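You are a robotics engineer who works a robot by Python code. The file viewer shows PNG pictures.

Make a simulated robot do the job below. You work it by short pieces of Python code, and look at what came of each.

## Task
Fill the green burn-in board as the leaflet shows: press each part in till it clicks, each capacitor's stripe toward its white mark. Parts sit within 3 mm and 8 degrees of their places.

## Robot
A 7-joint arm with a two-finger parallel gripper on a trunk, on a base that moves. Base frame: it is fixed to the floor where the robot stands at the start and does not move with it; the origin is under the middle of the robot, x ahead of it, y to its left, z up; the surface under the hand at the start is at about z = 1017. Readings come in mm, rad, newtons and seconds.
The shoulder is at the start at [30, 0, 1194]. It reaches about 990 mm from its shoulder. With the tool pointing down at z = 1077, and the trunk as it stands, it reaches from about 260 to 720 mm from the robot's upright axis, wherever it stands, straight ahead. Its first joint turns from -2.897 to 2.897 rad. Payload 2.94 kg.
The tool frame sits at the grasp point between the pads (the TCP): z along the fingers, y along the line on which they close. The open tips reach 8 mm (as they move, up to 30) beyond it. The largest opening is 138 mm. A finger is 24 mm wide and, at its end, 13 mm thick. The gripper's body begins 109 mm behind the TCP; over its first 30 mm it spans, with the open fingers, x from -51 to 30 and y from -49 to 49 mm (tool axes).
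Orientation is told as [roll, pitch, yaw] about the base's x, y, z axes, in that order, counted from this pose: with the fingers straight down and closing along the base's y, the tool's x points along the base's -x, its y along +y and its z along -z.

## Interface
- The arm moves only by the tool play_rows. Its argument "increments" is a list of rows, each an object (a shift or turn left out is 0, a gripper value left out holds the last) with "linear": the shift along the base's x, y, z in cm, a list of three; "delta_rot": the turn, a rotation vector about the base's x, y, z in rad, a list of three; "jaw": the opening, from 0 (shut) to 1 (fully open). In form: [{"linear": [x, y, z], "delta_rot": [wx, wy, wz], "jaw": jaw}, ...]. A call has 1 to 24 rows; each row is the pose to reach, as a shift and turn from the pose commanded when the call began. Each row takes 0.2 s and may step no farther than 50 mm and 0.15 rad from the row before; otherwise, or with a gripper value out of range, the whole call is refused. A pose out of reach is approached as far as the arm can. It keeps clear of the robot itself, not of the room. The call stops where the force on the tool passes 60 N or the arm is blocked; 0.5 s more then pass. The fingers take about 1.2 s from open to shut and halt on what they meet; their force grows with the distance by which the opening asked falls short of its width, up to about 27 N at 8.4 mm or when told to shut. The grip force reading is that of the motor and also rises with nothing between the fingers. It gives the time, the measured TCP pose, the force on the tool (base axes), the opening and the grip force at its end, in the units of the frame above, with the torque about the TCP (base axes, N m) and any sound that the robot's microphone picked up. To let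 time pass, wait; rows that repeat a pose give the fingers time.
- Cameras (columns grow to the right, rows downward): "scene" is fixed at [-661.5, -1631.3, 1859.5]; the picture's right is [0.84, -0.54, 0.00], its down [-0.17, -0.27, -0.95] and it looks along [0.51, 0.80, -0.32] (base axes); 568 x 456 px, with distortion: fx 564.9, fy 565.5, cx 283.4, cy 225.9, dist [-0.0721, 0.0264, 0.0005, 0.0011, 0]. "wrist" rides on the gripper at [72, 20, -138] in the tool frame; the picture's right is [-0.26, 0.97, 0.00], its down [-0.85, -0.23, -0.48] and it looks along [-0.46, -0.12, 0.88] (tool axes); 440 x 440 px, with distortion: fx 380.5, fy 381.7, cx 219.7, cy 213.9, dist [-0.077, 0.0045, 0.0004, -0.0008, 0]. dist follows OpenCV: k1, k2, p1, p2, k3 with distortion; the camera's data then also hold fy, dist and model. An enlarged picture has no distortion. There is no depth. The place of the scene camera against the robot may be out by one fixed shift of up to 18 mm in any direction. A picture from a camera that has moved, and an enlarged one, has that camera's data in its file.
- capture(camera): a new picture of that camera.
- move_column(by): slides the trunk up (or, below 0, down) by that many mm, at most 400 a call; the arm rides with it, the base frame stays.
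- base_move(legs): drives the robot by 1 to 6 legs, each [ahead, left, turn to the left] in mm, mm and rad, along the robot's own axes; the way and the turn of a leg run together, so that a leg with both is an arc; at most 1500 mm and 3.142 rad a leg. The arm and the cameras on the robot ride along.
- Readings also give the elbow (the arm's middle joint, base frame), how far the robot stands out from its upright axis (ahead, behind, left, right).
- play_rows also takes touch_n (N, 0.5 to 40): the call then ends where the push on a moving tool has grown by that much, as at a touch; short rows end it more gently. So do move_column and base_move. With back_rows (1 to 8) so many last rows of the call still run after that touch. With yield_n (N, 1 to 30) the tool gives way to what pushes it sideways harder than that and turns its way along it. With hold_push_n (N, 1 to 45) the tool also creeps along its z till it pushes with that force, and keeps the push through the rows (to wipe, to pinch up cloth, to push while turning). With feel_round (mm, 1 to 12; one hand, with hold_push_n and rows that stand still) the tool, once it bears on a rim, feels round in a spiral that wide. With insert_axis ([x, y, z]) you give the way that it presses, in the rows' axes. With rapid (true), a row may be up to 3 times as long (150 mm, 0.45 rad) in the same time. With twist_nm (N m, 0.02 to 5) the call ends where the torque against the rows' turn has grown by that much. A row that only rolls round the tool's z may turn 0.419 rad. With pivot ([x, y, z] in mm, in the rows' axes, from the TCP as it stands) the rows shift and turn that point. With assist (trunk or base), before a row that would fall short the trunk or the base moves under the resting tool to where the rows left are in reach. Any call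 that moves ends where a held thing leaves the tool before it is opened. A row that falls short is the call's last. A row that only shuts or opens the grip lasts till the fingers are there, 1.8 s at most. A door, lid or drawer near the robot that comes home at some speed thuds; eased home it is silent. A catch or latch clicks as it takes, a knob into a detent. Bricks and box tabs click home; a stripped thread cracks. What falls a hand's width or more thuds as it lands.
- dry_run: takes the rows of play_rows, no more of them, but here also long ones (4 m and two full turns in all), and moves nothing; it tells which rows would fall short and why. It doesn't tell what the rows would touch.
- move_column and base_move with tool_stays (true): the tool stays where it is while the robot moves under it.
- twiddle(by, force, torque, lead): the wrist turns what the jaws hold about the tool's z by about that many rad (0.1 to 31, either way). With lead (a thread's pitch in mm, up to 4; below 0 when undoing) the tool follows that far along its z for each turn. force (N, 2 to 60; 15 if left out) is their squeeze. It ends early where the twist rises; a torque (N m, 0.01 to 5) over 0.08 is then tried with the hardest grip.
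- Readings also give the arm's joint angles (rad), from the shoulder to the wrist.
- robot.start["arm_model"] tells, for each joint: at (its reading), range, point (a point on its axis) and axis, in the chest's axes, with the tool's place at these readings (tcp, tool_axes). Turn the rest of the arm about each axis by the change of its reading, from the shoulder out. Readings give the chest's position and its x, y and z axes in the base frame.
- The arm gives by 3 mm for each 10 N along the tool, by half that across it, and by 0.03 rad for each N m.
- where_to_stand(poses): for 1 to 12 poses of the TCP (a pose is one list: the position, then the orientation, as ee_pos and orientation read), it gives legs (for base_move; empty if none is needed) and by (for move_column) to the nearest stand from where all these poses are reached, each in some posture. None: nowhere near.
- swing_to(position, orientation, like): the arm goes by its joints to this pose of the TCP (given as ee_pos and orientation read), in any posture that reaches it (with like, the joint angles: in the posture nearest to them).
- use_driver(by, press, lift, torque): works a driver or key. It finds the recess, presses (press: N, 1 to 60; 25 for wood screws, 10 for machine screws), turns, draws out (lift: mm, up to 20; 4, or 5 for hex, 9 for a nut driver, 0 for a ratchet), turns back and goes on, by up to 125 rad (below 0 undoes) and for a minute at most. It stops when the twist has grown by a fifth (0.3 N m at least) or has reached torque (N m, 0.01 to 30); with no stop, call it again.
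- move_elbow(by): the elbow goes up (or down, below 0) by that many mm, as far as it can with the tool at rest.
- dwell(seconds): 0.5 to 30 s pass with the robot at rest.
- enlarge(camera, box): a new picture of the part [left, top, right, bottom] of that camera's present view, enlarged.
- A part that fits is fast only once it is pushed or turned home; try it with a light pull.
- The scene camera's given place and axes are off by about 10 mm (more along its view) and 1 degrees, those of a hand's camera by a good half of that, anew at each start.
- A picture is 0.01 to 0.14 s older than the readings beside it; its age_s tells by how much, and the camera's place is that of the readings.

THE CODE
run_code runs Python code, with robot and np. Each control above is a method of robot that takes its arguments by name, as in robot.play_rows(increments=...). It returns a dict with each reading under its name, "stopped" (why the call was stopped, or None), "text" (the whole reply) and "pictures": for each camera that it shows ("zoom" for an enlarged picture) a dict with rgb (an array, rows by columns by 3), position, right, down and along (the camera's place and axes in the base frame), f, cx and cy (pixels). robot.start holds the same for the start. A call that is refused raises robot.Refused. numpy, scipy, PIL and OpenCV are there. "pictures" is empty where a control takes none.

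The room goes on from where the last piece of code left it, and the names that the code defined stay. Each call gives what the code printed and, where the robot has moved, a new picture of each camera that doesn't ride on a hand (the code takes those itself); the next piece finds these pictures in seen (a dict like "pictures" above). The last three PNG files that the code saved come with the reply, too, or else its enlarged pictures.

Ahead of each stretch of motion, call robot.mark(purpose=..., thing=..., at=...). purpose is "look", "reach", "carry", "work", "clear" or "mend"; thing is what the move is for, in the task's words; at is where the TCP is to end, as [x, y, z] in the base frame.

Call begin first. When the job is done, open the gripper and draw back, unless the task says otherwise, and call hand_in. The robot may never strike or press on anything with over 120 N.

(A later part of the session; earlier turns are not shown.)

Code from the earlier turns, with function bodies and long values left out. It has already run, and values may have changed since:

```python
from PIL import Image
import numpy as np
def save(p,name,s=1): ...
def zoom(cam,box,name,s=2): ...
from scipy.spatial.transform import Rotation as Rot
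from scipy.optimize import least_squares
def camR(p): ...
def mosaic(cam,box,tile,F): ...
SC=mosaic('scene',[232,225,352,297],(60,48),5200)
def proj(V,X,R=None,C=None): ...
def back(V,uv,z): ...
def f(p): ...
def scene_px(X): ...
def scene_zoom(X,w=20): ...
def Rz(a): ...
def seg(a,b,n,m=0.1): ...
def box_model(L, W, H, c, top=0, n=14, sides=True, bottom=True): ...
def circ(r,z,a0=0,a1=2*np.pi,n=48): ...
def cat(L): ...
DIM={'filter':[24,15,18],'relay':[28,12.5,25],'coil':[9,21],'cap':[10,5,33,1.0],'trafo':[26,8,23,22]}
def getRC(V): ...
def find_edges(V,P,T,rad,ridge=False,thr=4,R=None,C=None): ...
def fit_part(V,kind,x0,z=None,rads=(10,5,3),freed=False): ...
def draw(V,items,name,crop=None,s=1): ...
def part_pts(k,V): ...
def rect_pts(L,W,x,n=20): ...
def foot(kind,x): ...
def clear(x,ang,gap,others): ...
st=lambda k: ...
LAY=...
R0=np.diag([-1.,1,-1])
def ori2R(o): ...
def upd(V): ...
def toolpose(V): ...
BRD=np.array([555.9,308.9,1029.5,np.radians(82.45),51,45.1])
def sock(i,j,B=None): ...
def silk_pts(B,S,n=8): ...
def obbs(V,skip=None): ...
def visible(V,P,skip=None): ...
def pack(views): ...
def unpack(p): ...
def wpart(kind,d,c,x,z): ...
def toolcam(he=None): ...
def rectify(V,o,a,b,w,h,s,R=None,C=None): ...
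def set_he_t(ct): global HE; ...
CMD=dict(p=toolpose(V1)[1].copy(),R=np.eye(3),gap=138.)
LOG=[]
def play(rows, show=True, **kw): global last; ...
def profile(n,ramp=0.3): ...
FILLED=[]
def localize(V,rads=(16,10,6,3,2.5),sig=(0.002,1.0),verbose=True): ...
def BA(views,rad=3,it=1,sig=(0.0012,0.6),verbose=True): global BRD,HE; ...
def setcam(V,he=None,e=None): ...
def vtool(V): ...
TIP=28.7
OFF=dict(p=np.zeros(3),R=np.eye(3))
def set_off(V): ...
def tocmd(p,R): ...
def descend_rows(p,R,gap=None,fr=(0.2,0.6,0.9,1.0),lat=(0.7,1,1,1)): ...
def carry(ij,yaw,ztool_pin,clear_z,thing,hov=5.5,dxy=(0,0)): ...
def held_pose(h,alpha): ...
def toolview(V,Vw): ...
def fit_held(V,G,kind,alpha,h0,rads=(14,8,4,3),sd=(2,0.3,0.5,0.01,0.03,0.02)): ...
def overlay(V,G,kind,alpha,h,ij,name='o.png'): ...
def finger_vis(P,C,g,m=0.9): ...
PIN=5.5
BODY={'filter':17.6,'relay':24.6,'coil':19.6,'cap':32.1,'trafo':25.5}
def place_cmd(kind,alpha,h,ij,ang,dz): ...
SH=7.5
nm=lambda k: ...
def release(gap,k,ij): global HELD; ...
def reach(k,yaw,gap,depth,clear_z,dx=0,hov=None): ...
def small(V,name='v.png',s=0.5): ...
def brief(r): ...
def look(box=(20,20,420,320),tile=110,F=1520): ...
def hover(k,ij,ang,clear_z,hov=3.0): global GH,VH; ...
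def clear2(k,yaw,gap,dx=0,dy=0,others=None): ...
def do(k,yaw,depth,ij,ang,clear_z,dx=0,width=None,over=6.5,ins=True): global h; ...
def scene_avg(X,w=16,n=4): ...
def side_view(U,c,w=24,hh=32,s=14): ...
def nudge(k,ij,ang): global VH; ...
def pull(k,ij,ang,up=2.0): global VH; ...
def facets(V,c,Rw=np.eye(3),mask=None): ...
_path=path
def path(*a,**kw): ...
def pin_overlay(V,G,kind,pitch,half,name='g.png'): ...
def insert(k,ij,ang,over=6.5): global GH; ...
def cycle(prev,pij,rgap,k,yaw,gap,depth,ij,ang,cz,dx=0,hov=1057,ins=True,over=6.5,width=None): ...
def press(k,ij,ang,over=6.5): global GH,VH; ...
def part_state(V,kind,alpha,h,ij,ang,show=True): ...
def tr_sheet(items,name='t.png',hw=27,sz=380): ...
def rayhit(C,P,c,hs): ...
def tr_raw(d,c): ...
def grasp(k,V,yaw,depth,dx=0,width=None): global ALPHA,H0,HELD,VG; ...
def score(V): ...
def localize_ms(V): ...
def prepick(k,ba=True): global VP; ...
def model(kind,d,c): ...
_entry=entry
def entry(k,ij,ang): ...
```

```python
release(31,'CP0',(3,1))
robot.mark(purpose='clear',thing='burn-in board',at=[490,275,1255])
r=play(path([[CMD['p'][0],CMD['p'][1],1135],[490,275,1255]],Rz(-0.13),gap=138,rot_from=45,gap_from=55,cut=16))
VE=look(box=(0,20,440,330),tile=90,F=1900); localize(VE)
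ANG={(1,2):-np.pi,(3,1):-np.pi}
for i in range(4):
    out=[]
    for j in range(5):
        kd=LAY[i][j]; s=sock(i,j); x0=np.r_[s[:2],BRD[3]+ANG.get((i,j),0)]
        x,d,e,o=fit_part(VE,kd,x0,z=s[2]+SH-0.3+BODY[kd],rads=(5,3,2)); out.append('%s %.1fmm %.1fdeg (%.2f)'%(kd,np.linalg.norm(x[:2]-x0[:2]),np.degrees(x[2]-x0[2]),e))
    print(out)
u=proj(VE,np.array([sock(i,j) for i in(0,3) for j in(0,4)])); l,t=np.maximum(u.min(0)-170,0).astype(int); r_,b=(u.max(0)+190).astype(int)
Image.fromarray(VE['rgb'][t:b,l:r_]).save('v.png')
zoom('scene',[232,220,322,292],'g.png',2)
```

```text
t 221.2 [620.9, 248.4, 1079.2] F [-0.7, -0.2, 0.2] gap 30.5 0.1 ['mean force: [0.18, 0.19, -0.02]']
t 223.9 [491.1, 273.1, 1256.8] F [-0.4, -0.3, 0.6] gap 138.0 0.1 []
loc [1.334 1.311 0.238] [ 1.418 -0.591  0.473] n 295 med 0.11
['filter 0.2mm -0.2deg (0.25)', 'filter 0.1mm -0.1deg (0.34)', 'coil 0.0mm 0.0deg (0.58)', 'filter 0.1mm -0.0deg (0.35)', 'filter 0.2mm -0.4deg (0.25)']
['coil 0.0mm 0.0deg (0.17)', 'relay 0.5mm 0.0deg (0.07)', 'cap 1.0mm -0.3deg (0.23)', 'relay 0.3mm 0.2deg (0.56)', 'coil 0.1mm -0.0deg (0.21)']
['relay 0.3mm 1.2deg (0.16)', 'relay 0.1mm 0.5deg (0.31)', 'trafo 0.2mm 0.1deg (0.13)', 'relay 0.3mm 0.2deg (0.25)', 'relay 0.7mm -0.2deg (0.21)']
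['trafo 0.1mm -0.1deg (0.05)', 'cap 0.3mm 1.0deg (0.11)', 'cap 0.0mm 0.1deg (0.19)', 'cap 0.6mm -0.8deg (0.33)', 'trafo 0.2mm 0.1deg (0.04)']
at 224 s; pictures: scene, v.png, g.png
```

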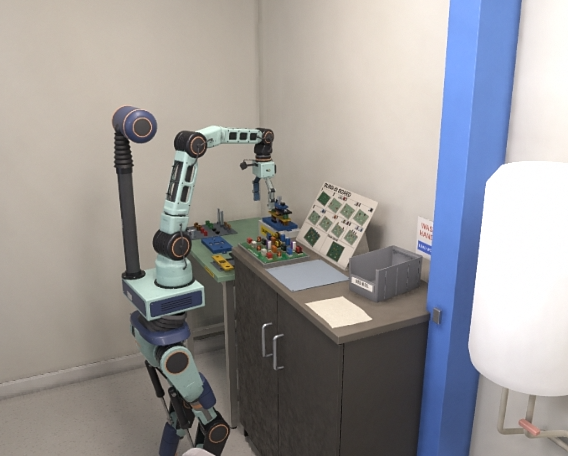

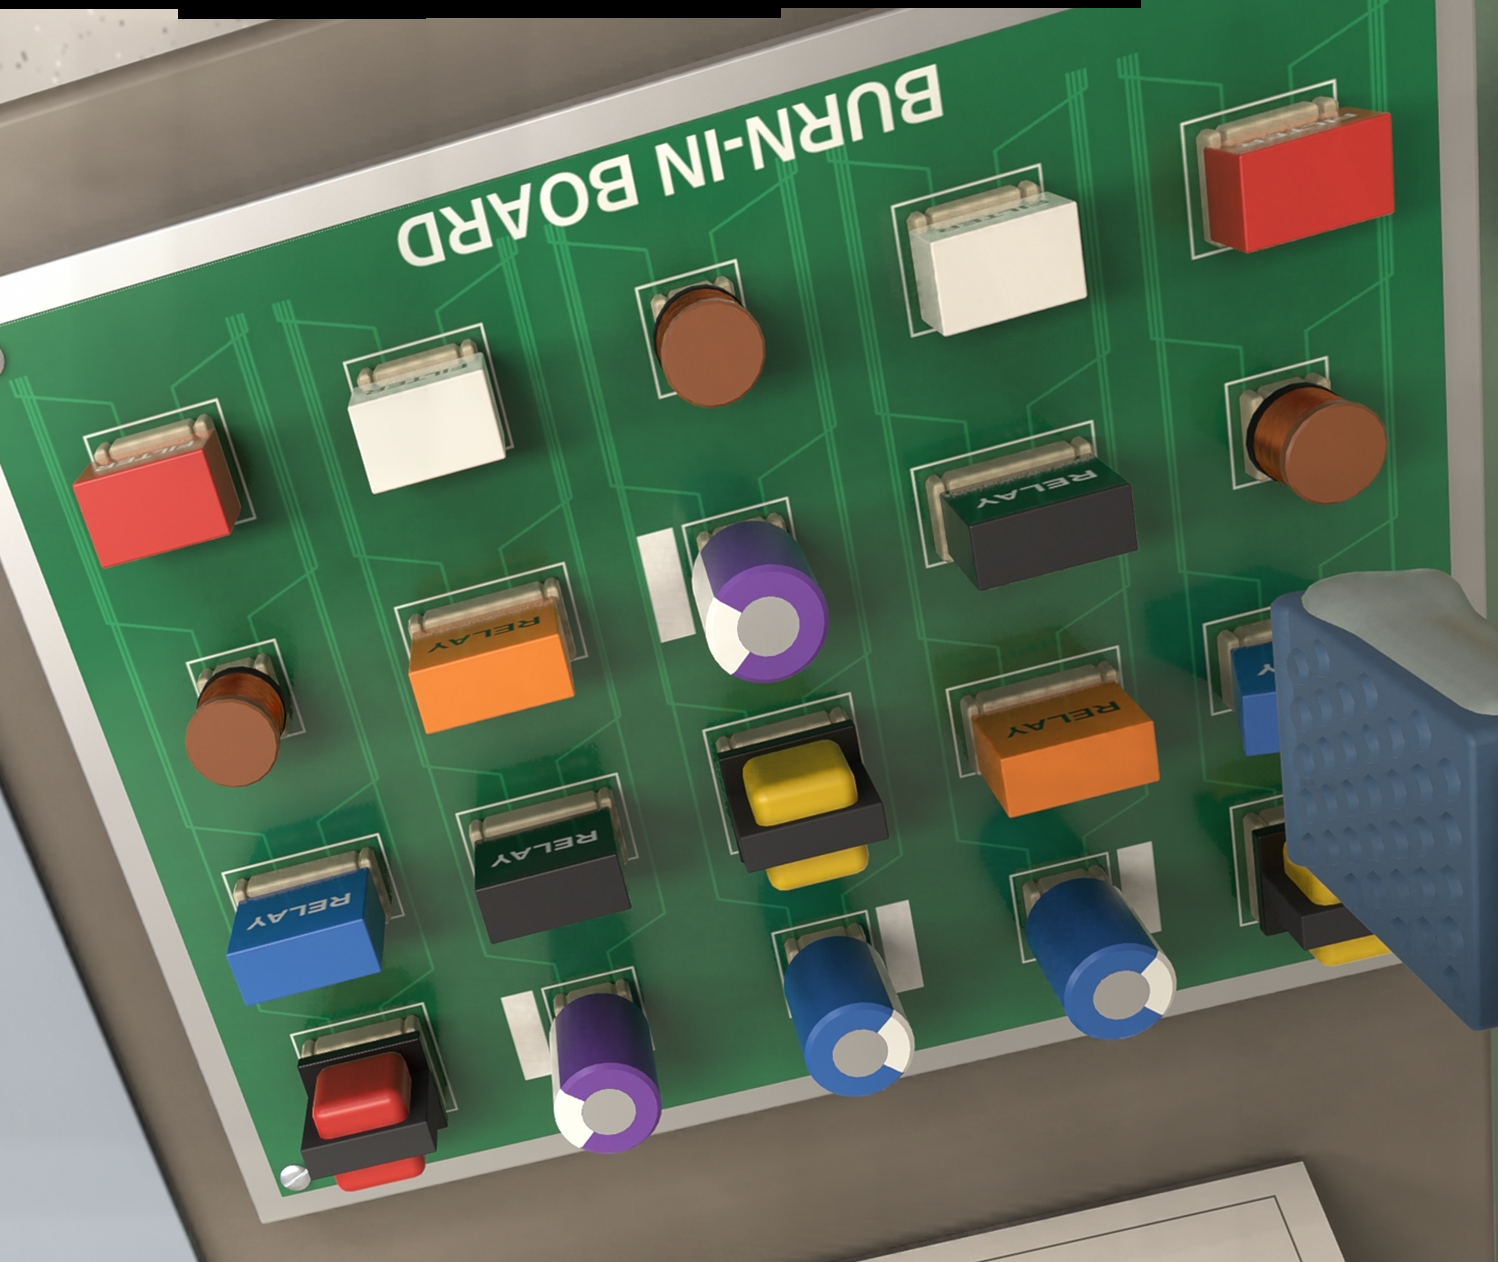

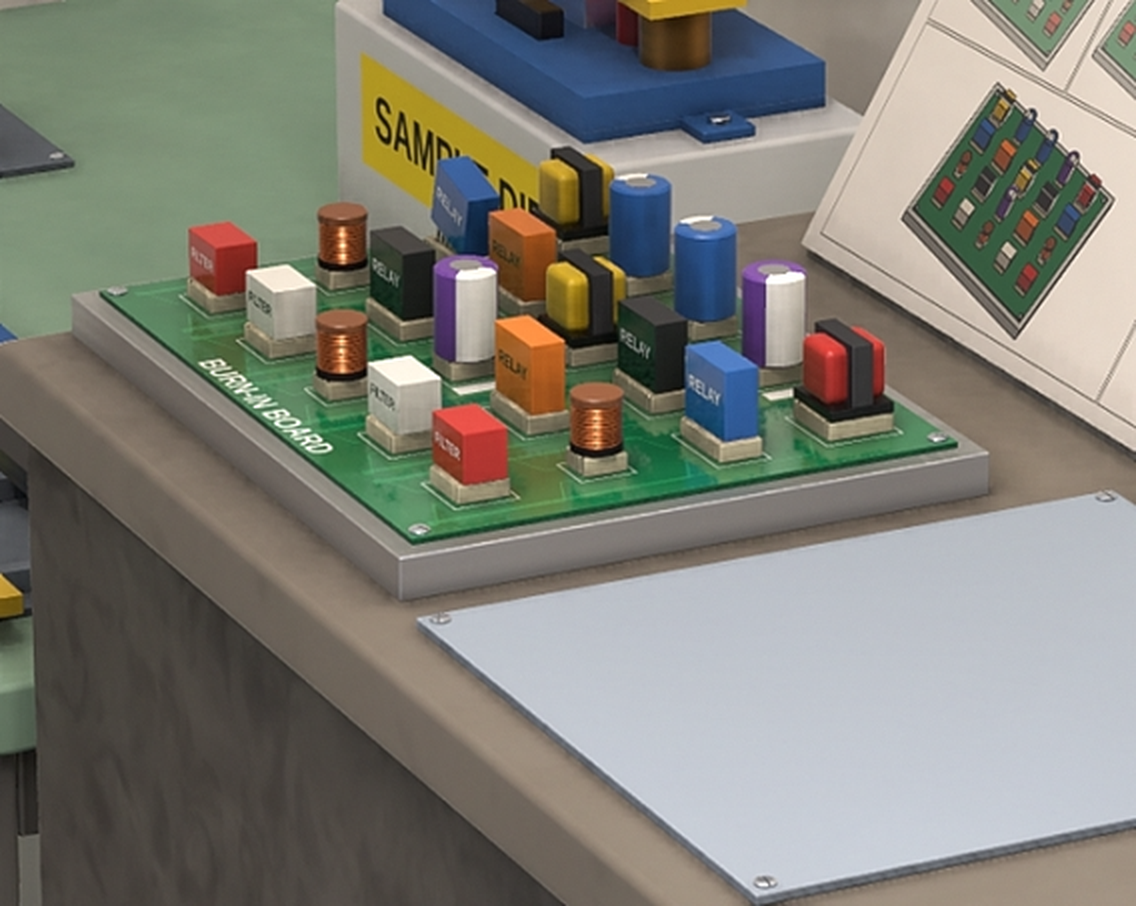

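```python
GT=scene_avg(sock(2,4)+[0,0,18],16,4)
s=sock(2,4); x0=np.r_[s[:2],BRD[3]]; z=s[2]+SH-0.3+BODY['relay']
P=wpart('relay',DIM['relay'],Rz(x0[2]).T@(GT['C']-s),x0,z)[0]; c=proj(GT,s+[0,0,20])[0].astype(int)
draw(GT,[P],'t.png',crop=(c[0]-110,c[1]-90,c[0]+110,c[1]+90),s=4.5)
print([l[1].split('\n')[0]+' '+str([x for x in l[1].split('\n') if 'heard' in x]) for l in LOG if 'heard' in l[1]])
c=proj(VE,s+[0,0,20])[0].astype(int); P=wpart('relay',DIM['relay'],Rz(x0[2]).T@(VE['C']-s),x0,z)[0]
draw(VE,[P],'v.png',crop=(c[0]-150,c[1]-120,c[0]+100,c[1]+120),s=2.5)
```

```text
["t: 11.4 ['heard: snap']", "t: 23.4 ['heard: snap']", "t: 33.0 ['heard: snap']", "t: 45.4 ['heard: snap']", "t: 56.4 ['heard: snap']", "t: 68.1 ['heard: snap']", "t: 78.4 ['heard: snap']", "t: 88.5 ['heard: snap']", "t: 100.2 ['heard: snap']", "t: 111.5 ['heard: snap']", "t: 121.6 ['heard: snap']", "t: 131.8 ['heard: snap']", "t: 141.8 ['heard: snap']", "t: 153.4 ['heard: snap']", "t: 163.8 ['heard: snap']", "t: 174.8 ['heard: snap']", "t: 184.1 ['heard: snap']", "t: 196.0 ['heard: snap']", "t: 208.4 ['heard: snap']", "t: 219.7 ['heard: snap']"]
at 224 s; pictures: t.png, v.png
```

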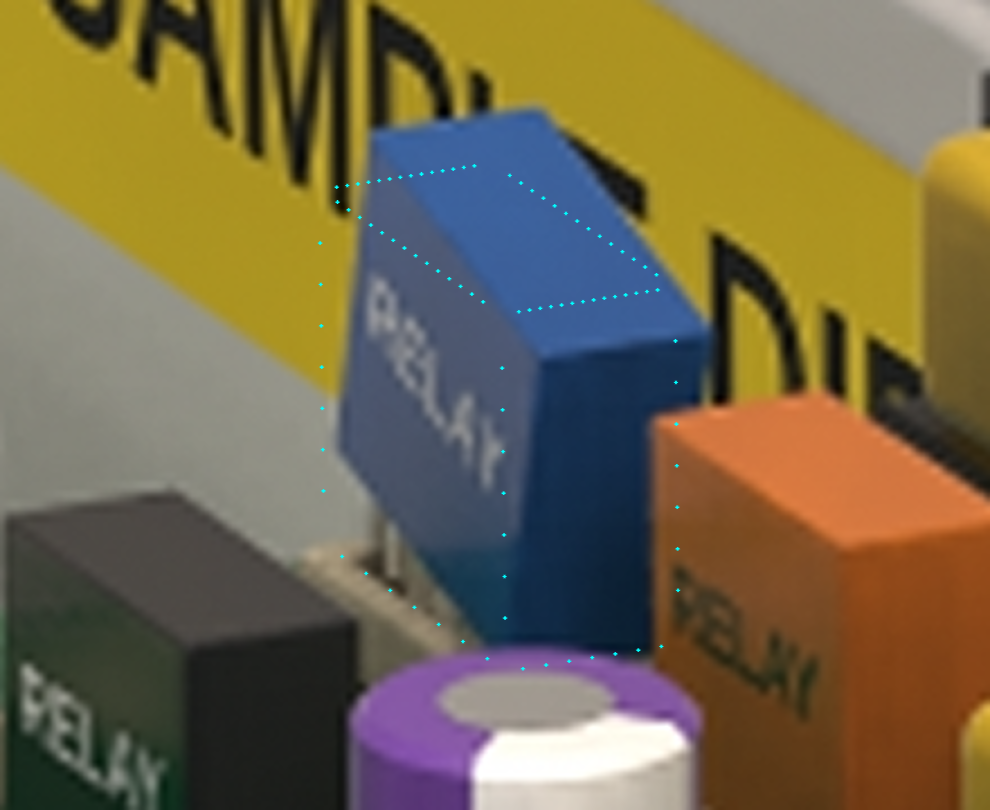

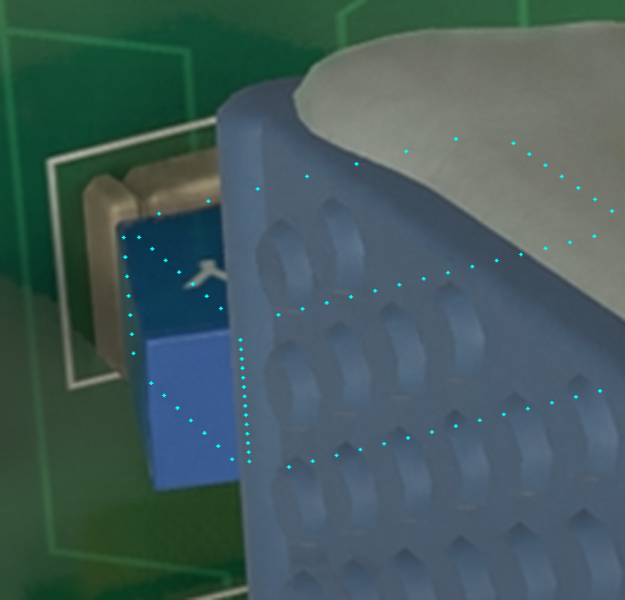

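```python
SE=mosaic('scene',[236,226,312,268],(44,35),6500); SE.update(R=SC['R'],C=SC['C'],tray=[],filled=list(FILLED),e=SC['e'].copy())
def fit6(ij,Us,p0=None,rads=(8,5,3,2.5)):
    kd=LAY[ij[0]][ij[1]]; s=sock(*ij)+[0,0,SH-0.3]; Rn=Rz(BRD[3]+ANG.get(ij,0)); p=np.zeros(6) if p0 is None else np.array(p0,float)
    def pose(p):
        R=Rot.from_rotvec(p[3:]).as_matrix()@Rn; return R,s+p[:3]+R[:,2]*BODY[kd]
    for rad in rads:
        O=[];R,t=pose(p)
        for U in Us:
            P,T=model(kd,DIM[kd],R.T@(U['C']-t)); v=visible(U,P@R.T+t,ij)
            if v.sum()<3: continue
            q,n,ok=find_edges(U,P[v]@R.T+t,T[v]@R.T,rad); O.append((U,P[v][ok],q[ok],n[ok]))
        pp=p.copy()
        def f(p):
            R,t=pose(p); return np.concatenate([((proj(U,P@R.T+t)-q)*n).sum(1) for U,P,q,n in O]+[(p-pp)*[.1,.1,.1,3,3,30 if kd=='coil' else 3]])
        r=least_squares(f,p,loss='cauchy',f_scale=rad*0.25,x_scale=[1]*3+[.02]*3);p=r.x
    return p,np.median(np.abs(r.fun)),[len(o[1]) for o in O],pose(p)
for ij in FILLED:
    p,e,n,_=fit6(ij,[VE,SE],[0,-0.5,4,0.28,-0.035,0] if ij==(2,4) else None); print(ij,LAY[ij[0]][ij[1]],p[:3].round(1),np.degrees(p[3:]).round(1),round(e,2),n)
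c=proj(SE,BRD[:3]+[0,0,18])[0].astype(int); Image.fromarray(SE['rgb']).resize((int(SE['rgb'].shape[1]*1.9),int(SE['rgb'].shape[0]*1.9)),Image.LANCZOS).save('t.png')
```

```text
(0, 0) filter [-0.   0.2  0.2] [ 1.   0.4 -0.2] 0.26 [91, 91]
(0, 1) filter [0.  0.2 0.1] [ 0.6 -0.2  0.1] 0.2 [77, 86]
(0, 3) filter [0.  0.1 0.2] [ 0.2 -0.  -0.1] 0.23 [89, 84]
(0, 4) filter [0.  0.2 0.2] [ 0.3 -0.1 -0.3] 0.11 [87, 84]
(1, 4) coil [0.1 0.1 0. ] [ 0.5 -0.5 -0. ] 0.21 [60, 60]
(0, 2) coil [0.1 0.1 0. ] [ 0.6 -1.1 -0.1] 0.21 [60, 59]
(1, 0) coil [0.1 0.1 0.1] [ 0.4 -1.1 -0.3] 0.24 [59, 60]
(2, 1) relay [-0.   0.   0.1] [ 0.1 -0.3  0.5] 0.26 [77, 80]
(1, 3) relay [0.  0.2 0. ] [-0.1  0.5 -0. ] 0.3 [91, 79]
(2, 4) relay [-0.1 -1.1  3.5] [14.3 -2.1 -1.1] 0.15 [22, 75]
(2, 0) relay [0.  0.2 0.1] [0.3 0.5 0.9] 0.13 [90, 91]
(1, 1) relay [-0.  -0.3 -0. ] [ 0.4 -0.   0. ] 0.09 [77, 87]
(2, 3) relay [ 0.  -0.2  0. ] [ 0.3 -0.3  0.3] 0.15 [90, 75]
(2, 2) trafo [0.1 0.2 0.1] [ 0.  -0.1  0.1] 0.17 [60, 45]
(3, 4) trafo [0.2 0.2 0.2] [ 1.3 -0.4  0.2] 0.1 [21, 44]
(3, 0) trafo [-0.   0.1  0.2] [ 0.2 -0.1  0. ] 0.18 [65, 65]
(1, 2) cap [ 0.1 -0.3  0.1] [ 1.4 -0.1  0.1] 0.13 [118, 114]
(3, 3) cap [0.1 0.5 0.1] [ 0.3  0.7 -0.1] 0.2 [118, 100]
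(3, 2) cap [ 0.1  0.2 -0.1] [ 0.4 -0.1  0.2] 0.2 [118, 105]
(3, 1) cap [-0.  -0.1  0. ] [0.3 0.  1. ] 0.16 [118, 105]
at 224 s; pictures: t.png
```

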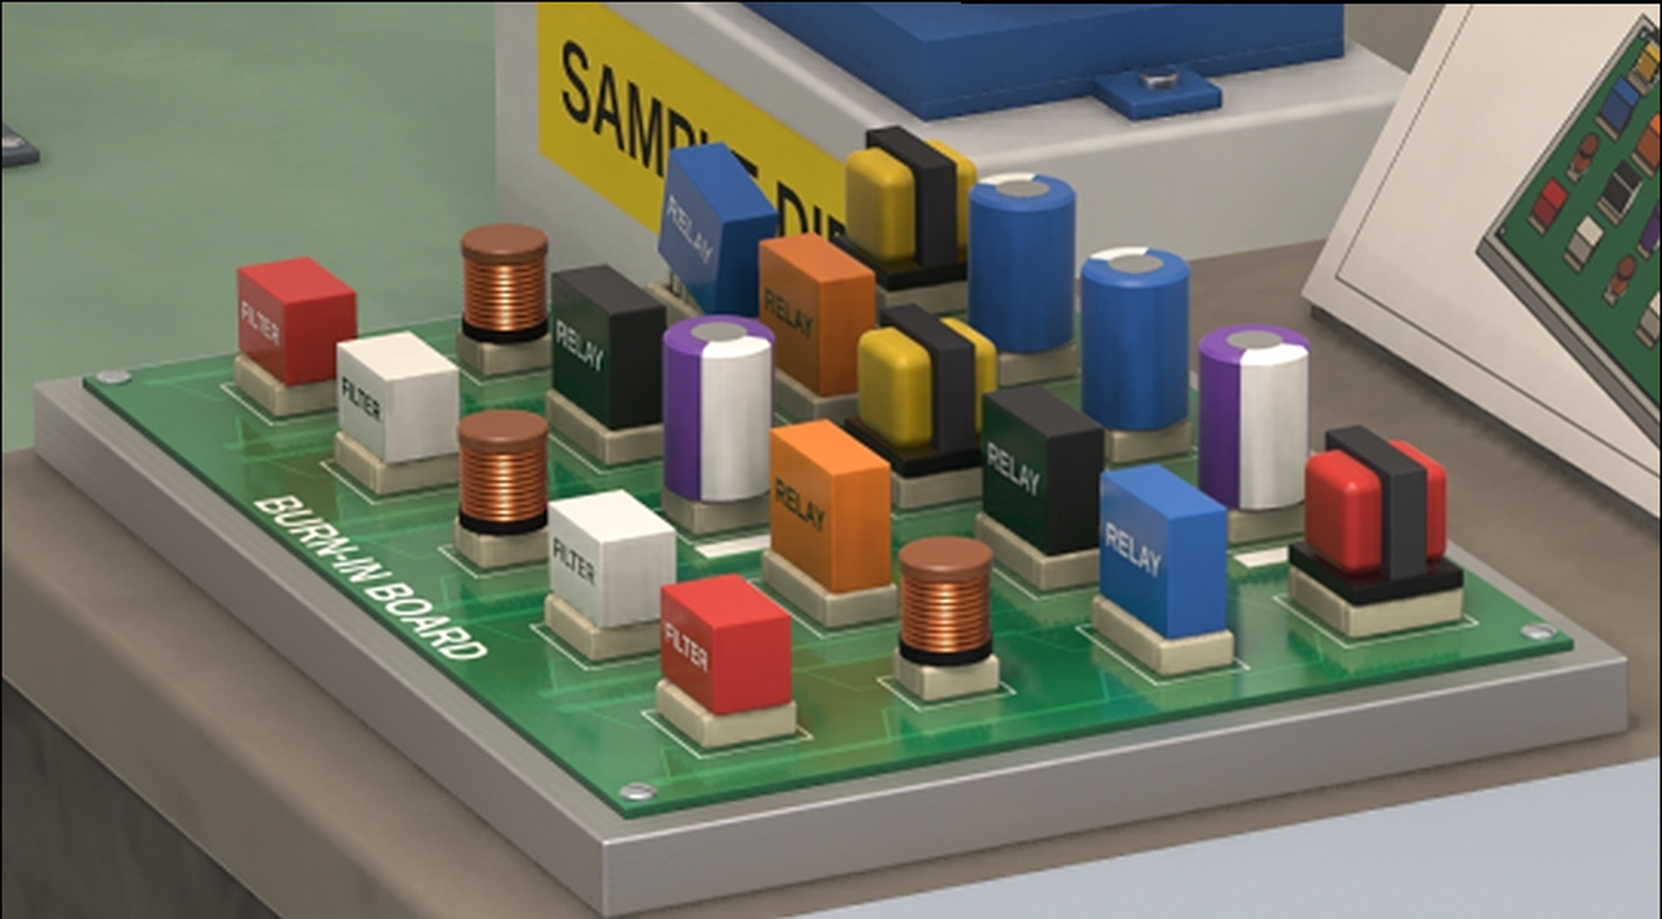

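```python
sv=dict(CMD)
snaps=[i for i,l in enumerate(LOG) if 'heard' in l[1]]
czs=[1078,1074,1074,1074,1074,1072,1072,1077,1079,1079,1079,1079,1079,1079,1079,1079,1082,1085,1085]
for n,(si,ij) in enumerate(zip(snaps[:19],FILLED)):
    i=si
    while LOG[i][0]['gap']<19: i+=1
    c0=LOG[i][0];c1=LOG[i+1][0]; CMD.update(c0); zt=czs[n]+TIP; up=zt-c0['p'][2]; kd=LAY[ij[0]][ij[1]]
    rows=_path([[*c0['p'][:2],zt],[*c1['p'][:2],zt],c1['p']],c1['R'],rot_from=up*0.8,cut=14)
    P=np.array([c0['p']]+[r_[0] for r_ in rows]); t=np.arange(len(P))*0.2; tt=np.arange(0,1.2,0.002); Q=np.stack([np.interp(tt,t,P[:,k]) for k in range(3)],1)
    F=Q.copy()
    for m in range(1,len(F)): F[m]=F[m-1]+(Q[m]-F[m-1])*0.002/0.08
    top=BRD[2]+SH-0.3+BODY[kd]; m=np.argmax(F[:,2]-30>top); d=(F[m]-sock(*ij))@c0['R']
    g0=float([x for x in LOG[si][1].split('\n') if x.startswith('finger_gap')][0].split()[1])
    print(ij,kd,'sideways',d[:2].round(1),'room',round((c0['gap']-g0)/2,1),'overlap',round(abs(d[1])-(c0['gap']-g0)/2,1))
CMD.update(sv); save(GT,'t.png',0.3)
```

```text
(0, 0) filter sideways [-1. -1.] room 4.9 overlap -3.9
(0, 1) filter sideways [ 0.7 -1.8] room 2.9 overlap -1.1
(0, 3) filter sideways [ 1.3 -2.8] room 2.9 overlap -0.2
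(0, 4) filter sideways [-3.  -0.8] room 2.9 overlap -2.1
(1, 4) coil sideways [ 1.2 -2.8] room 4.2 overlap -1.3
(0, 2) coil sideways [-1.6 -3.9] room 4.3 overlap -0.4
(1, 0) coil sideways [ 0.4 -0.6] room 3.2 overlap -2.6
(2, 1) relay sideways [ 3.5 -1.4] room 4.6 overlap -3.2
(1, 3) relay sideways [ 2.6 -3.4] room 3.6 overlap -0.2
(2, 4) relay sideways [-0.8 -3.1] room 3.6 overlap -0.4
(2, 0) relay sideways [ 3.9 -1.3] room 4.7 overlap -3.4
(1, 1) relay sideways [ 5.6 -0.3] room 3.6 overlap -3.3
(2, 3) relay sideways [ 5.3 -1.3] room 4.6 overlap -3.3
(2, 2) trafo sideways [ 1.6 -5.4] room 3.5 overlap 1.9
(3, 4) trafo sideways [ 0.8 -4.8] room 5.5 overlap -0.7
(3, 0) trafo sideways [-3.4 -5.1] room 3.3 overlap 1.7
(1, 2) cap sideways [ 3.6 -7.6] room 5.0 overlap 2.6
(3, 3) cap sideways [-2.2 -5.2] room 4.4 overlap 0.7
(3, 2) cap sideways [-4.4 -2.4] room 4.7 overlap -2.3
at 224 s; pictures: t.png
```

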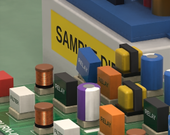

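```python
ij=(2,4); k='RB1'
p6,e,n,(Rp,tp)=fit6(ij,[VE,SE],[0,-1,3.5,0.25,-0.035,0])
Rg=Rp@Rz(-np.pi); ax=Rp[:,2]; pg=tp+ax*(TIP-16)-Rg@R0@[0,-0.45,0]
robot.mark(purpose='mend',thing='blue relay that came out of its socket',at=[float(v) for v in pg])
rows=path([pg+ax*65,pg+ax*32],Rg,gap=22,cut=16)
print(robot.dry_run(increments=[{'linear':[float(v) for v in (p-CMD['p'])/10],'delta_rot':[float(v) for v in Rot.from_matrix(R@CMD['R'].T).as_rotvec()]} for p,R,g in rows+[(pg,Rg,None)]])['text'])
r=play(rows)
VP=look(); localize(VP); set_off(VP)
p6,e,n,(Rp,tp)=fit6(ij,[VE,SE,VP],p6); print(p6[:3],np.degrees(p6[3:]),e,n); Rt,pt=vtool(VP); print((tp-pt)@Rt)
P=model('relay',DIM['relay'],Rp.T@(VP['C']-tp))[0]@Rp.T+tp
draw(VP,[P],'v.png',crop=(330,250,1330,1000),s=0.7); save(scene_zoom(sock(2,4)+[0,0,30],20),'g.png')
```

```text
every row is in reach
t 227.3 [592.5, 390.6, 1110.8] F [-0.2, -0.6, 0.0] gap 21.3 0.0 []
loc [ 3.946  0.575 -0.111] [ 0.435 -0.588 -0.318] n 77 med 0.16
off [ 0.821 -0.486  2.149] [ 3.853 -3.504 -2.082]
[-0.027 -0.942  3.43 ] [14.616 -2.034 -1.153] 0.2736598274299964 [22, 75, 77]
[-0.368 -1.417 46.927]
at 227 s; pictures: scene, v.png, g.png
```

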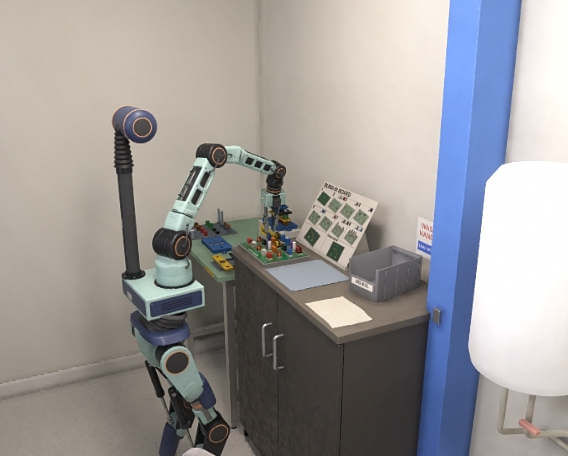

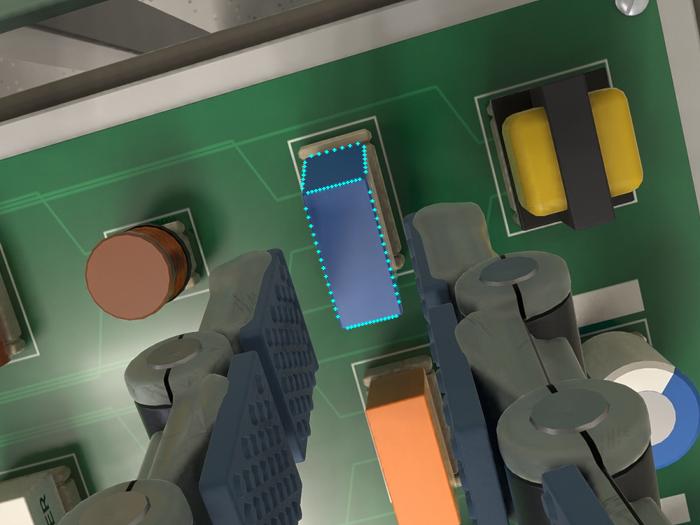

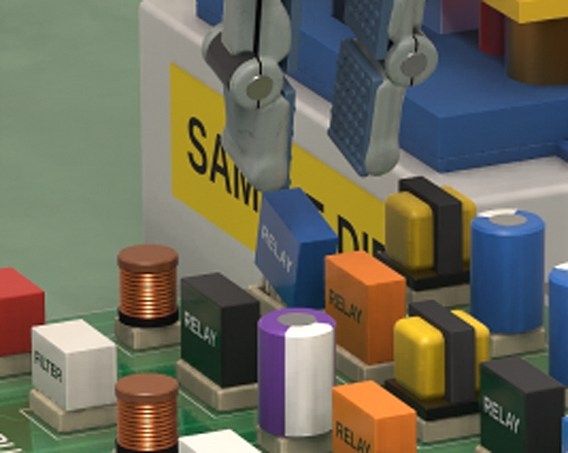

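```python
Rg=CMD['R'].copy(); ax=Rg[:,2]; pg=tp+ax*(TIP-16)-Rg@R0@[0,-0.45,0]-OFF['p']*0.6
p0=CMD['p'].copy(); L_=(p0-pg)@ax
r=play([(pg+ax*L_*f,Rg,None) for f in(0.75,0.3,0.08,0)]); assert np.linalg.norm(r['ft_force'])<3
VB=look(); localize(VB); Rt,pt=vtool(VB); t=(tp-pt)@Rt; ALPHA=np.pi
rv=Rot.from_matrix(Rt.T@Rp@(R0@Rz(ALPHA)).T).as_rotvec(); print(t,np.degrees(rv)); assert abs(t[1]+0.45)<2
r=play([(pg,Rg,0)]); FILLED.remove(ij); HELD=k
H0=np.r_[t[0],-0.45,t[2],0,rv[1],0]; h=H0.copy()
zp=h[2]+BODY['relay']+PIN; pin_t=np.array([h[0],h[1],zp]); pin0=pg+Rg@R0@pin_t; R1=Rz(BRD[3]-np.pi); dv=Rot.from_matrix(R1@Rg.T).as_rotvec(); st_=sock(*ij)+[0,0,SH]
rows=[]
for pin,f in((pin0+ax*3.5,0),(pin0+ax*8.5,0.1),(st_+[-0.3,-0.8,7],0.5),(st_+[-0.6,0,5.5],0.9),(st_+[-0.6,0,3.5],1)):
    R=Rot.from_rotvec(dv*f).as_matrix()@Rg; rows.append((pin-R@R0@pin_t,R,None))
r=play(rows)
VH=look(); localize(VH); set_off(VH); GH=scene_zoom(sock(*ij)+[0,0,20],20)
h=fit_held(VH,GH,'relay',ALPHA,H0,rads=(8,5,4,3),sd=(1,0.5,0.5,.003,.02,.01)); overlay(VH,GH,'relay',ALPHA,h,ij); part_state(VH,'relay',ALPHA,h,ij,BRD[3])
```

```text
t 228.3 [595.4, 398.7, 1076.5] F [0.0, 0.3, -0.1] gap 21.3 0.1 []
loc [-0.573  0.564 -1.457] [ 0.484 -0.864 -0.742] n 63 med 0.14
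[ 0.051 -1.839 11.897] [0.237 0.271 0.124]
t 229.1 [593.4, 397.6, 1077.0] F [-2.1, -0.4, 0.5] gap 12.7 27.0 ['mean force: [-1.42, 0.05, 0.02]']
t 230.6 [597.1, 409.3, 1083.3] F [-0.1, -0.3, 0.0] gap 12.7 26.6 ['heard: pop']
loc [-0.564 -0.665  0.511] [ 0.554 -0.764  0.207] n 72 med 0.15
off [ 2.341  0.221 -0.317] [ 0.779  1.152 -2.014]
held [ 0.431 -0.406 11.319] deg [0.21  0.442 0.438] n [52, 38] med 0.5 p90 1.4
pins-socket [1.71 0.87 3.76] deg [ 0.5  0.2 -0.6]
at 231 s; pictures: scene, o.png
```

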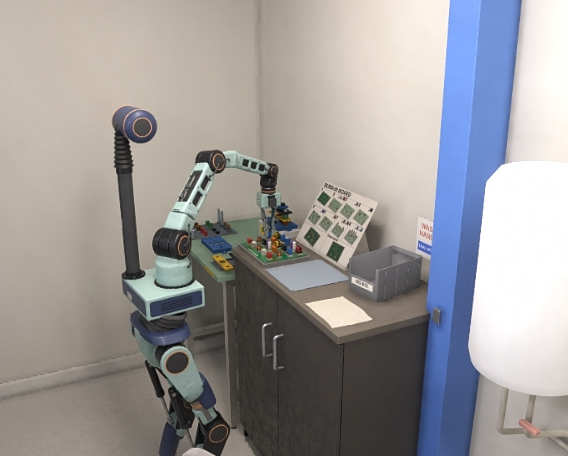

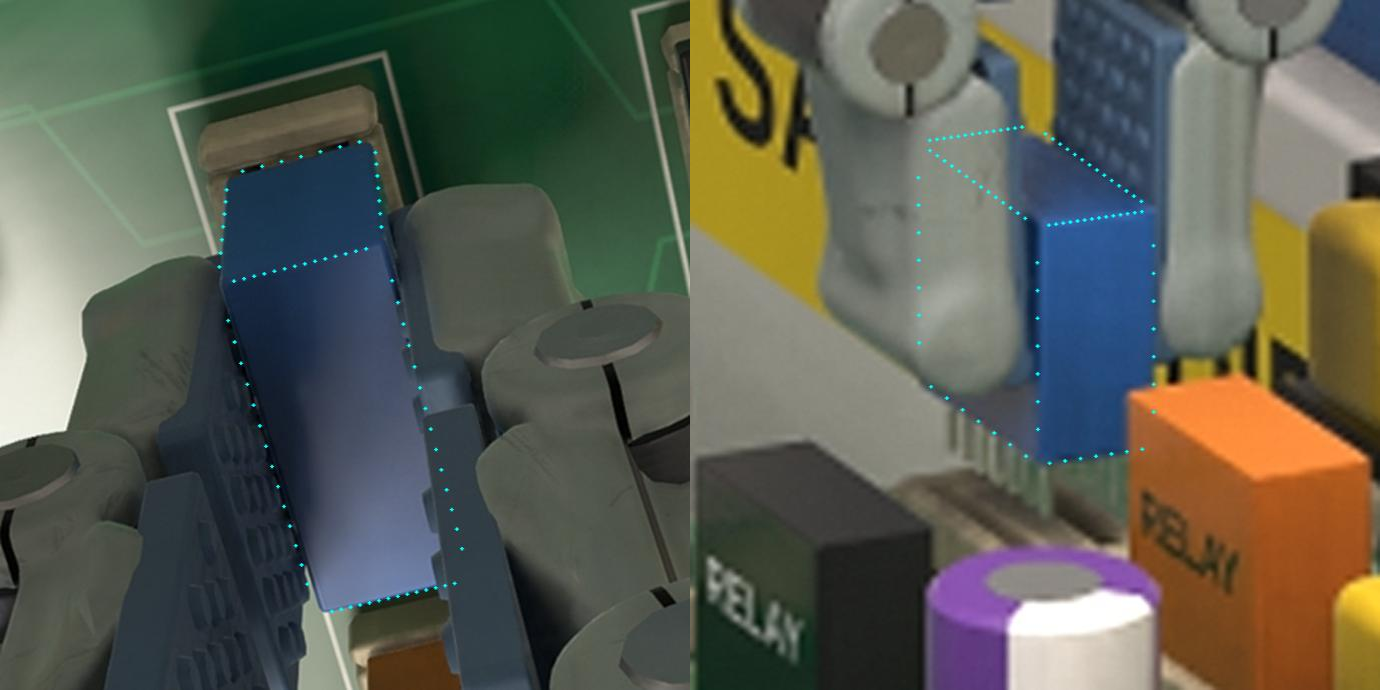

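```python
h[3]=0;h[5]=0.002;h[2]=11.7;h[0]=0.25
robot.mark(purpose='mend',thing='blue relay back into its socket',at=[float(v) for v in sock(*ij)+[0,0,44]])
ok=insert('RB1',(2,4),BRD[3],over=8)
```

```text
t 231.4 [594.7, 408.4, 1078.7] F [0.8, 0.5, 2.1] gap 12.7 27.0 []
pins-socket [ 0.38 -0.11 -0.44] deg [ 0.6 -0.  -0.2]
t 232.6 [595.2, 407.4, 1073.7] F [0.5, -1.9, 13.8] gap 12.7 27.2 ['heard: snap']
pins-socket [ 0.2   0.05 -5.78] deg [ 0.8 -0.5 -0.2]
t 233.2 [595.4, 407.4, 1073.8] F [2.5, -0.4, -2.3] gap 12.7 27.0 []
rise -0.08
OK
at 233 s; pictures: scene, o.png
```

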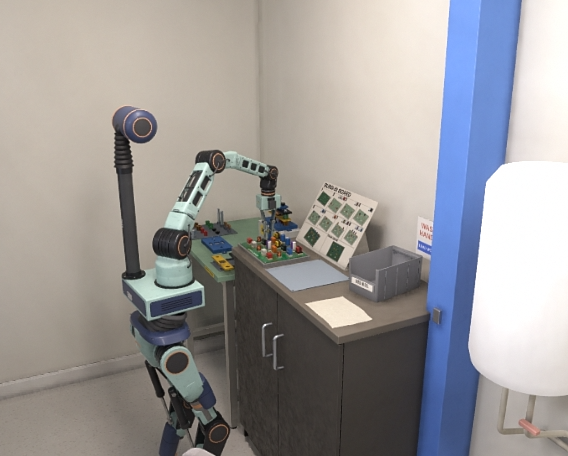

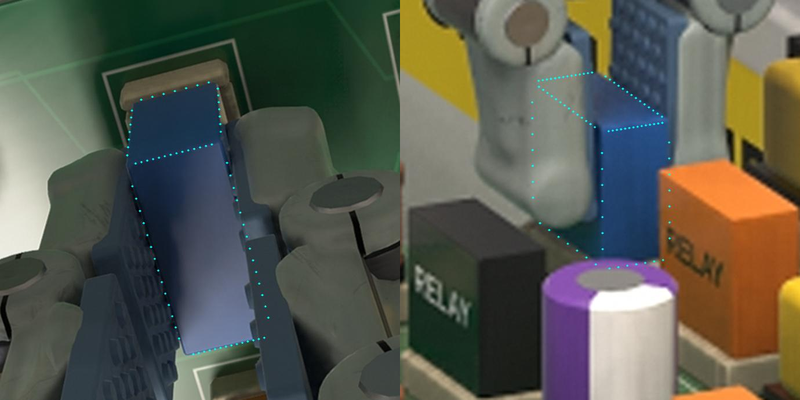

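```python
release(25,'RB1',(2,4))
robot.mark(purpose='clear',thing='burn-in board',at=[550,365,1275])
r=play(path([[CMD['p'][0],CMD['p'][1],1185],[550,365,1275]],CMD['R'],gap=138,gap_from=100,cut=20))
VE=look(box=(0,0,440,350),tile=90,F=1900); localize(VE)
SE=mosaic('scene',[236,226,312,268],(44,35),6500); SE.update(R=SC['R'],C=SC['C'],tray=[],filled=list(FILLED),e=SC['e'].copy())
for ij in sorted(FILLED):
    p,e,n,_=fit6(ij,[VE,SE]); print(ij,LAY[ij[0]][ij[1]],p[:3].round(1),np.degrees(p[3:]).round(1),round(e,2),n)
print([l[1].split('\n')[0] for l in LOG if 'pop' in l[1] or 'thud' in l[1]])
Image.fromarray(SE['rgb']).resize((int(SE['rgb'].shape[1]*1.6),int(SE['rgb'].shape[0]*1.6)),Image.LANCZOS).save('t.png'); save(VE,'v.png',0.45)
```

```text
t 233.9 [593.2, 407.5, 1075.6] F [-0.2, -0.6, -0.4] gap 25.7 0.2 ['mean force: [0.46, -0.02, -1.05]']
t 235.8 [547.6, 364.2, 1275.9] F [0.1, -1.2, 0.5] gap 138.0 0.1 []
loc [0.41  0.459 0.207] [ 1.107 -2.054 -1.312] n 350 med 0.15
(0, 0) filter [0.1 0.  0.2] [ 0.4 -0.7 -0.6] 0.18 [91, 91]
(0, 1) filter [0.2 0.1 0.1] [ 0.5 -0.6 -0.1] 0.2 [91, 86]
(0, 2) coil [ 0.   0.1 -0. ] [ 0.2 -0.   0. ] 0.2 [60, 60]
(0, 3) filter [0.1 0.1 0.1] [ 0.5 -0.4 -0.1] 0.14 [91, 84]
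(0, 4) filter [0.1 0.2 0.2] [ 0.2 -0.8 -0.1] 0.19 [76, 84]
(1, 0) coil [0.1 0.  0. ] [-0.4 -0.8 -1. ] 0.23 [60, 60]
(1, 1) relay [-0.  -0.3 -0. ] [ 0.4 -0.2 -0.3] 0.14 [77, 88]
(1, 2) cap [-0.  -0.3  0.1] [1.3 0.  0.1] 0.11 [118, 112]
(1, 3) relay [-0.1  0.3  0.1] [ 0.6  0.7 -0.2] 0.35 [77, 78]
(1, 4) coil [ 0.1  0.7 -0.1] [ 2.1 -0.4 -0. ] 0.18 [57, 60]
(2, 0) relay [0.  0.3 0.1] [0.4 0.4 0.7] 0.2 [77, 91]
(2, 1) relay [0.  0.2 0.2] [ 0.6 -0.6  0.6] 0.4 [77, 79]
(2, 2) trafo [-0.   0.1  0.1] [0.4 0.2 0.2] 0.19 [64, 47]
(2, 3) relay [-0.  -0.2  0. ] [ 0.4 -0.2  0.4] 0.15 [74, 75]
(2, 4) relay [-0.1 -0.2  0.2] [ 0.2  0.3 -0.2] 0.18 [56, 75]
(3, 0) trafo [0.1 0.2 0.1] [ 0.9 -0.2  0.2] 0.22 [64, 65]
(3, 1) cap [ 0.  -0.1  0.1] [0.2 0.1 1.1] 0.14 [118, 105]
(3, 2) cap [ 0.1  0.2 -0.1] [ 0.4 -0.2  0. ] 0.18 [118, 105]
(3, 3) cap [0.2 0.6 0.1] [ 0.6  0.7 -0.1] 0.18 [118, 101]
(3, 4) trafo [-0.  -0.   0.2] [-0.2  0.   0.2] 0.12 [61, 45]
['t: 230.6']
at 236 s; pictures: scene, t.png, v.png
```

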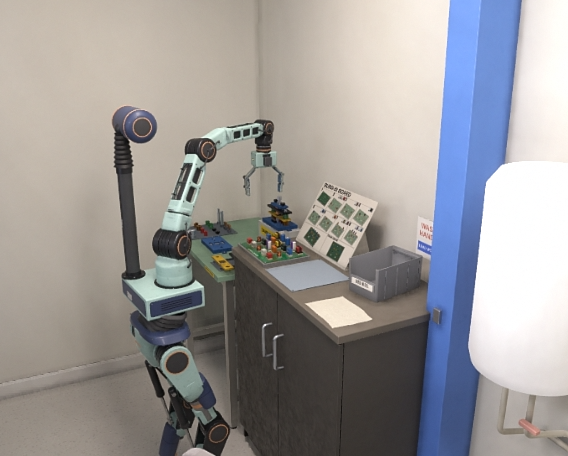

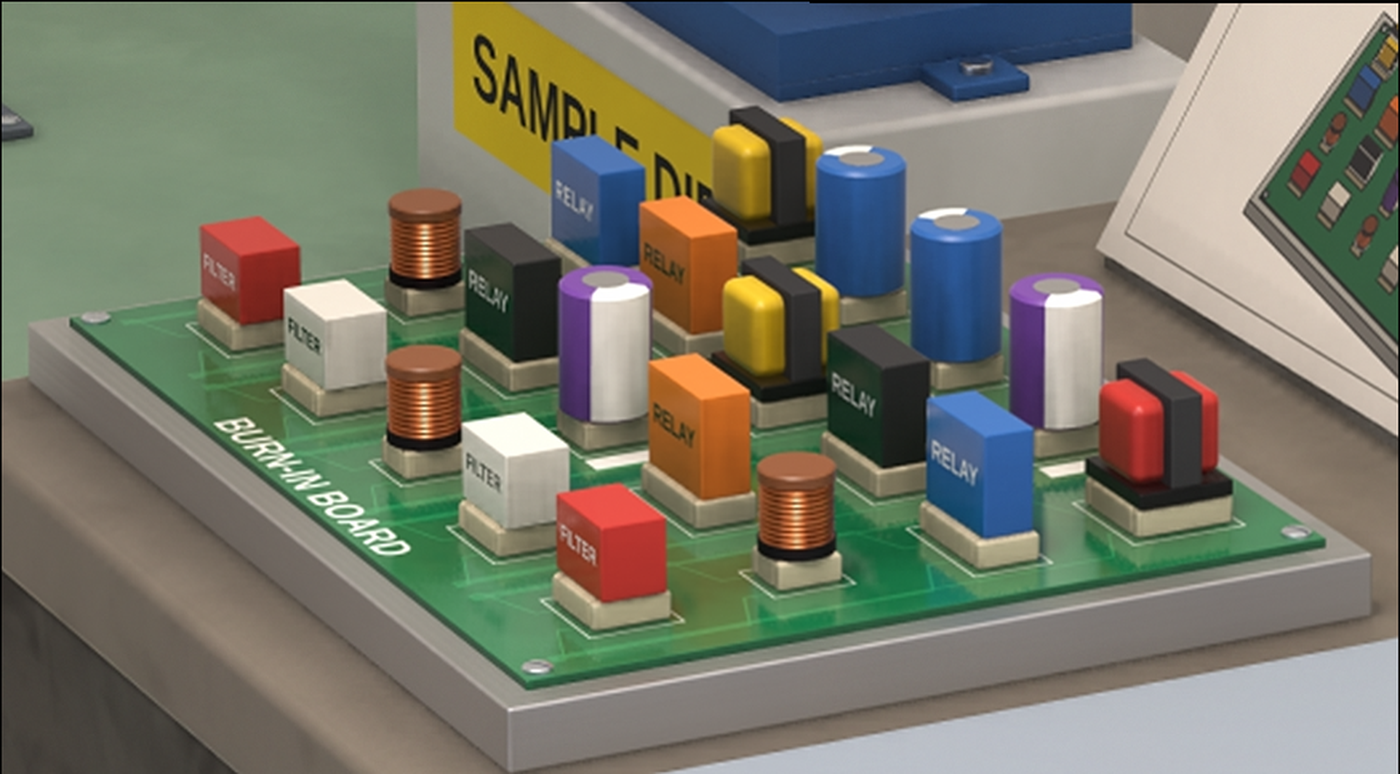

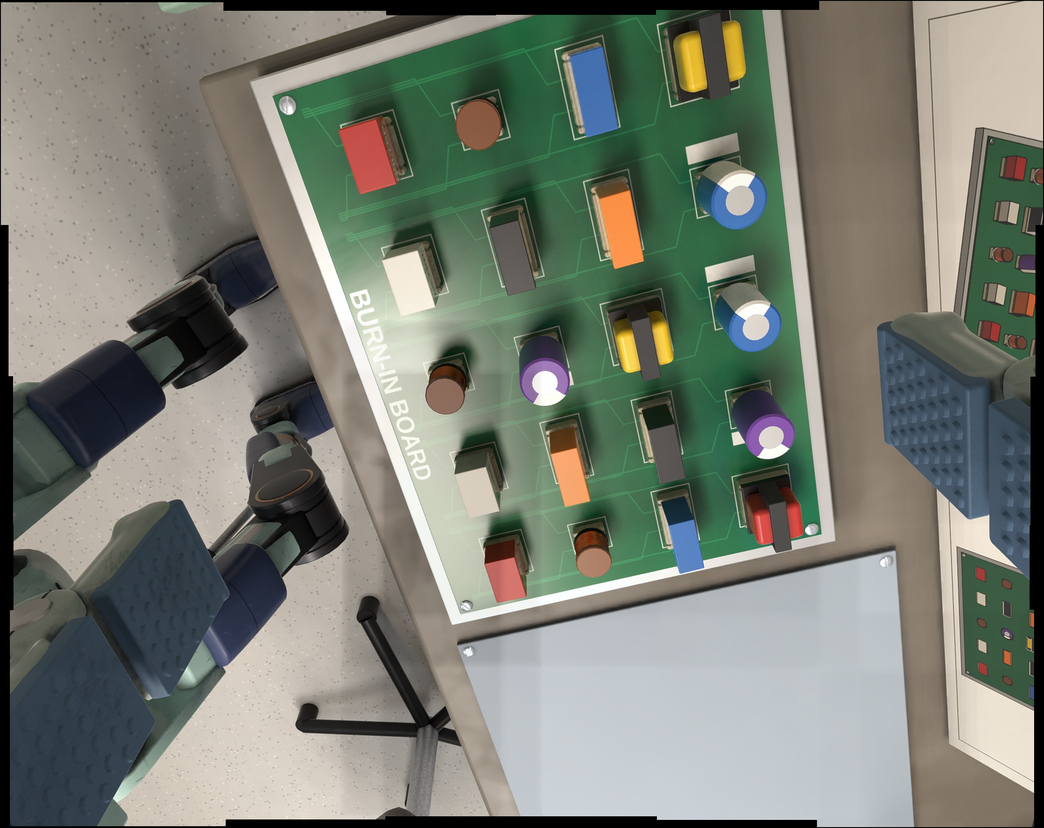

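Request:
hand_in()

```text
Handed in.
```

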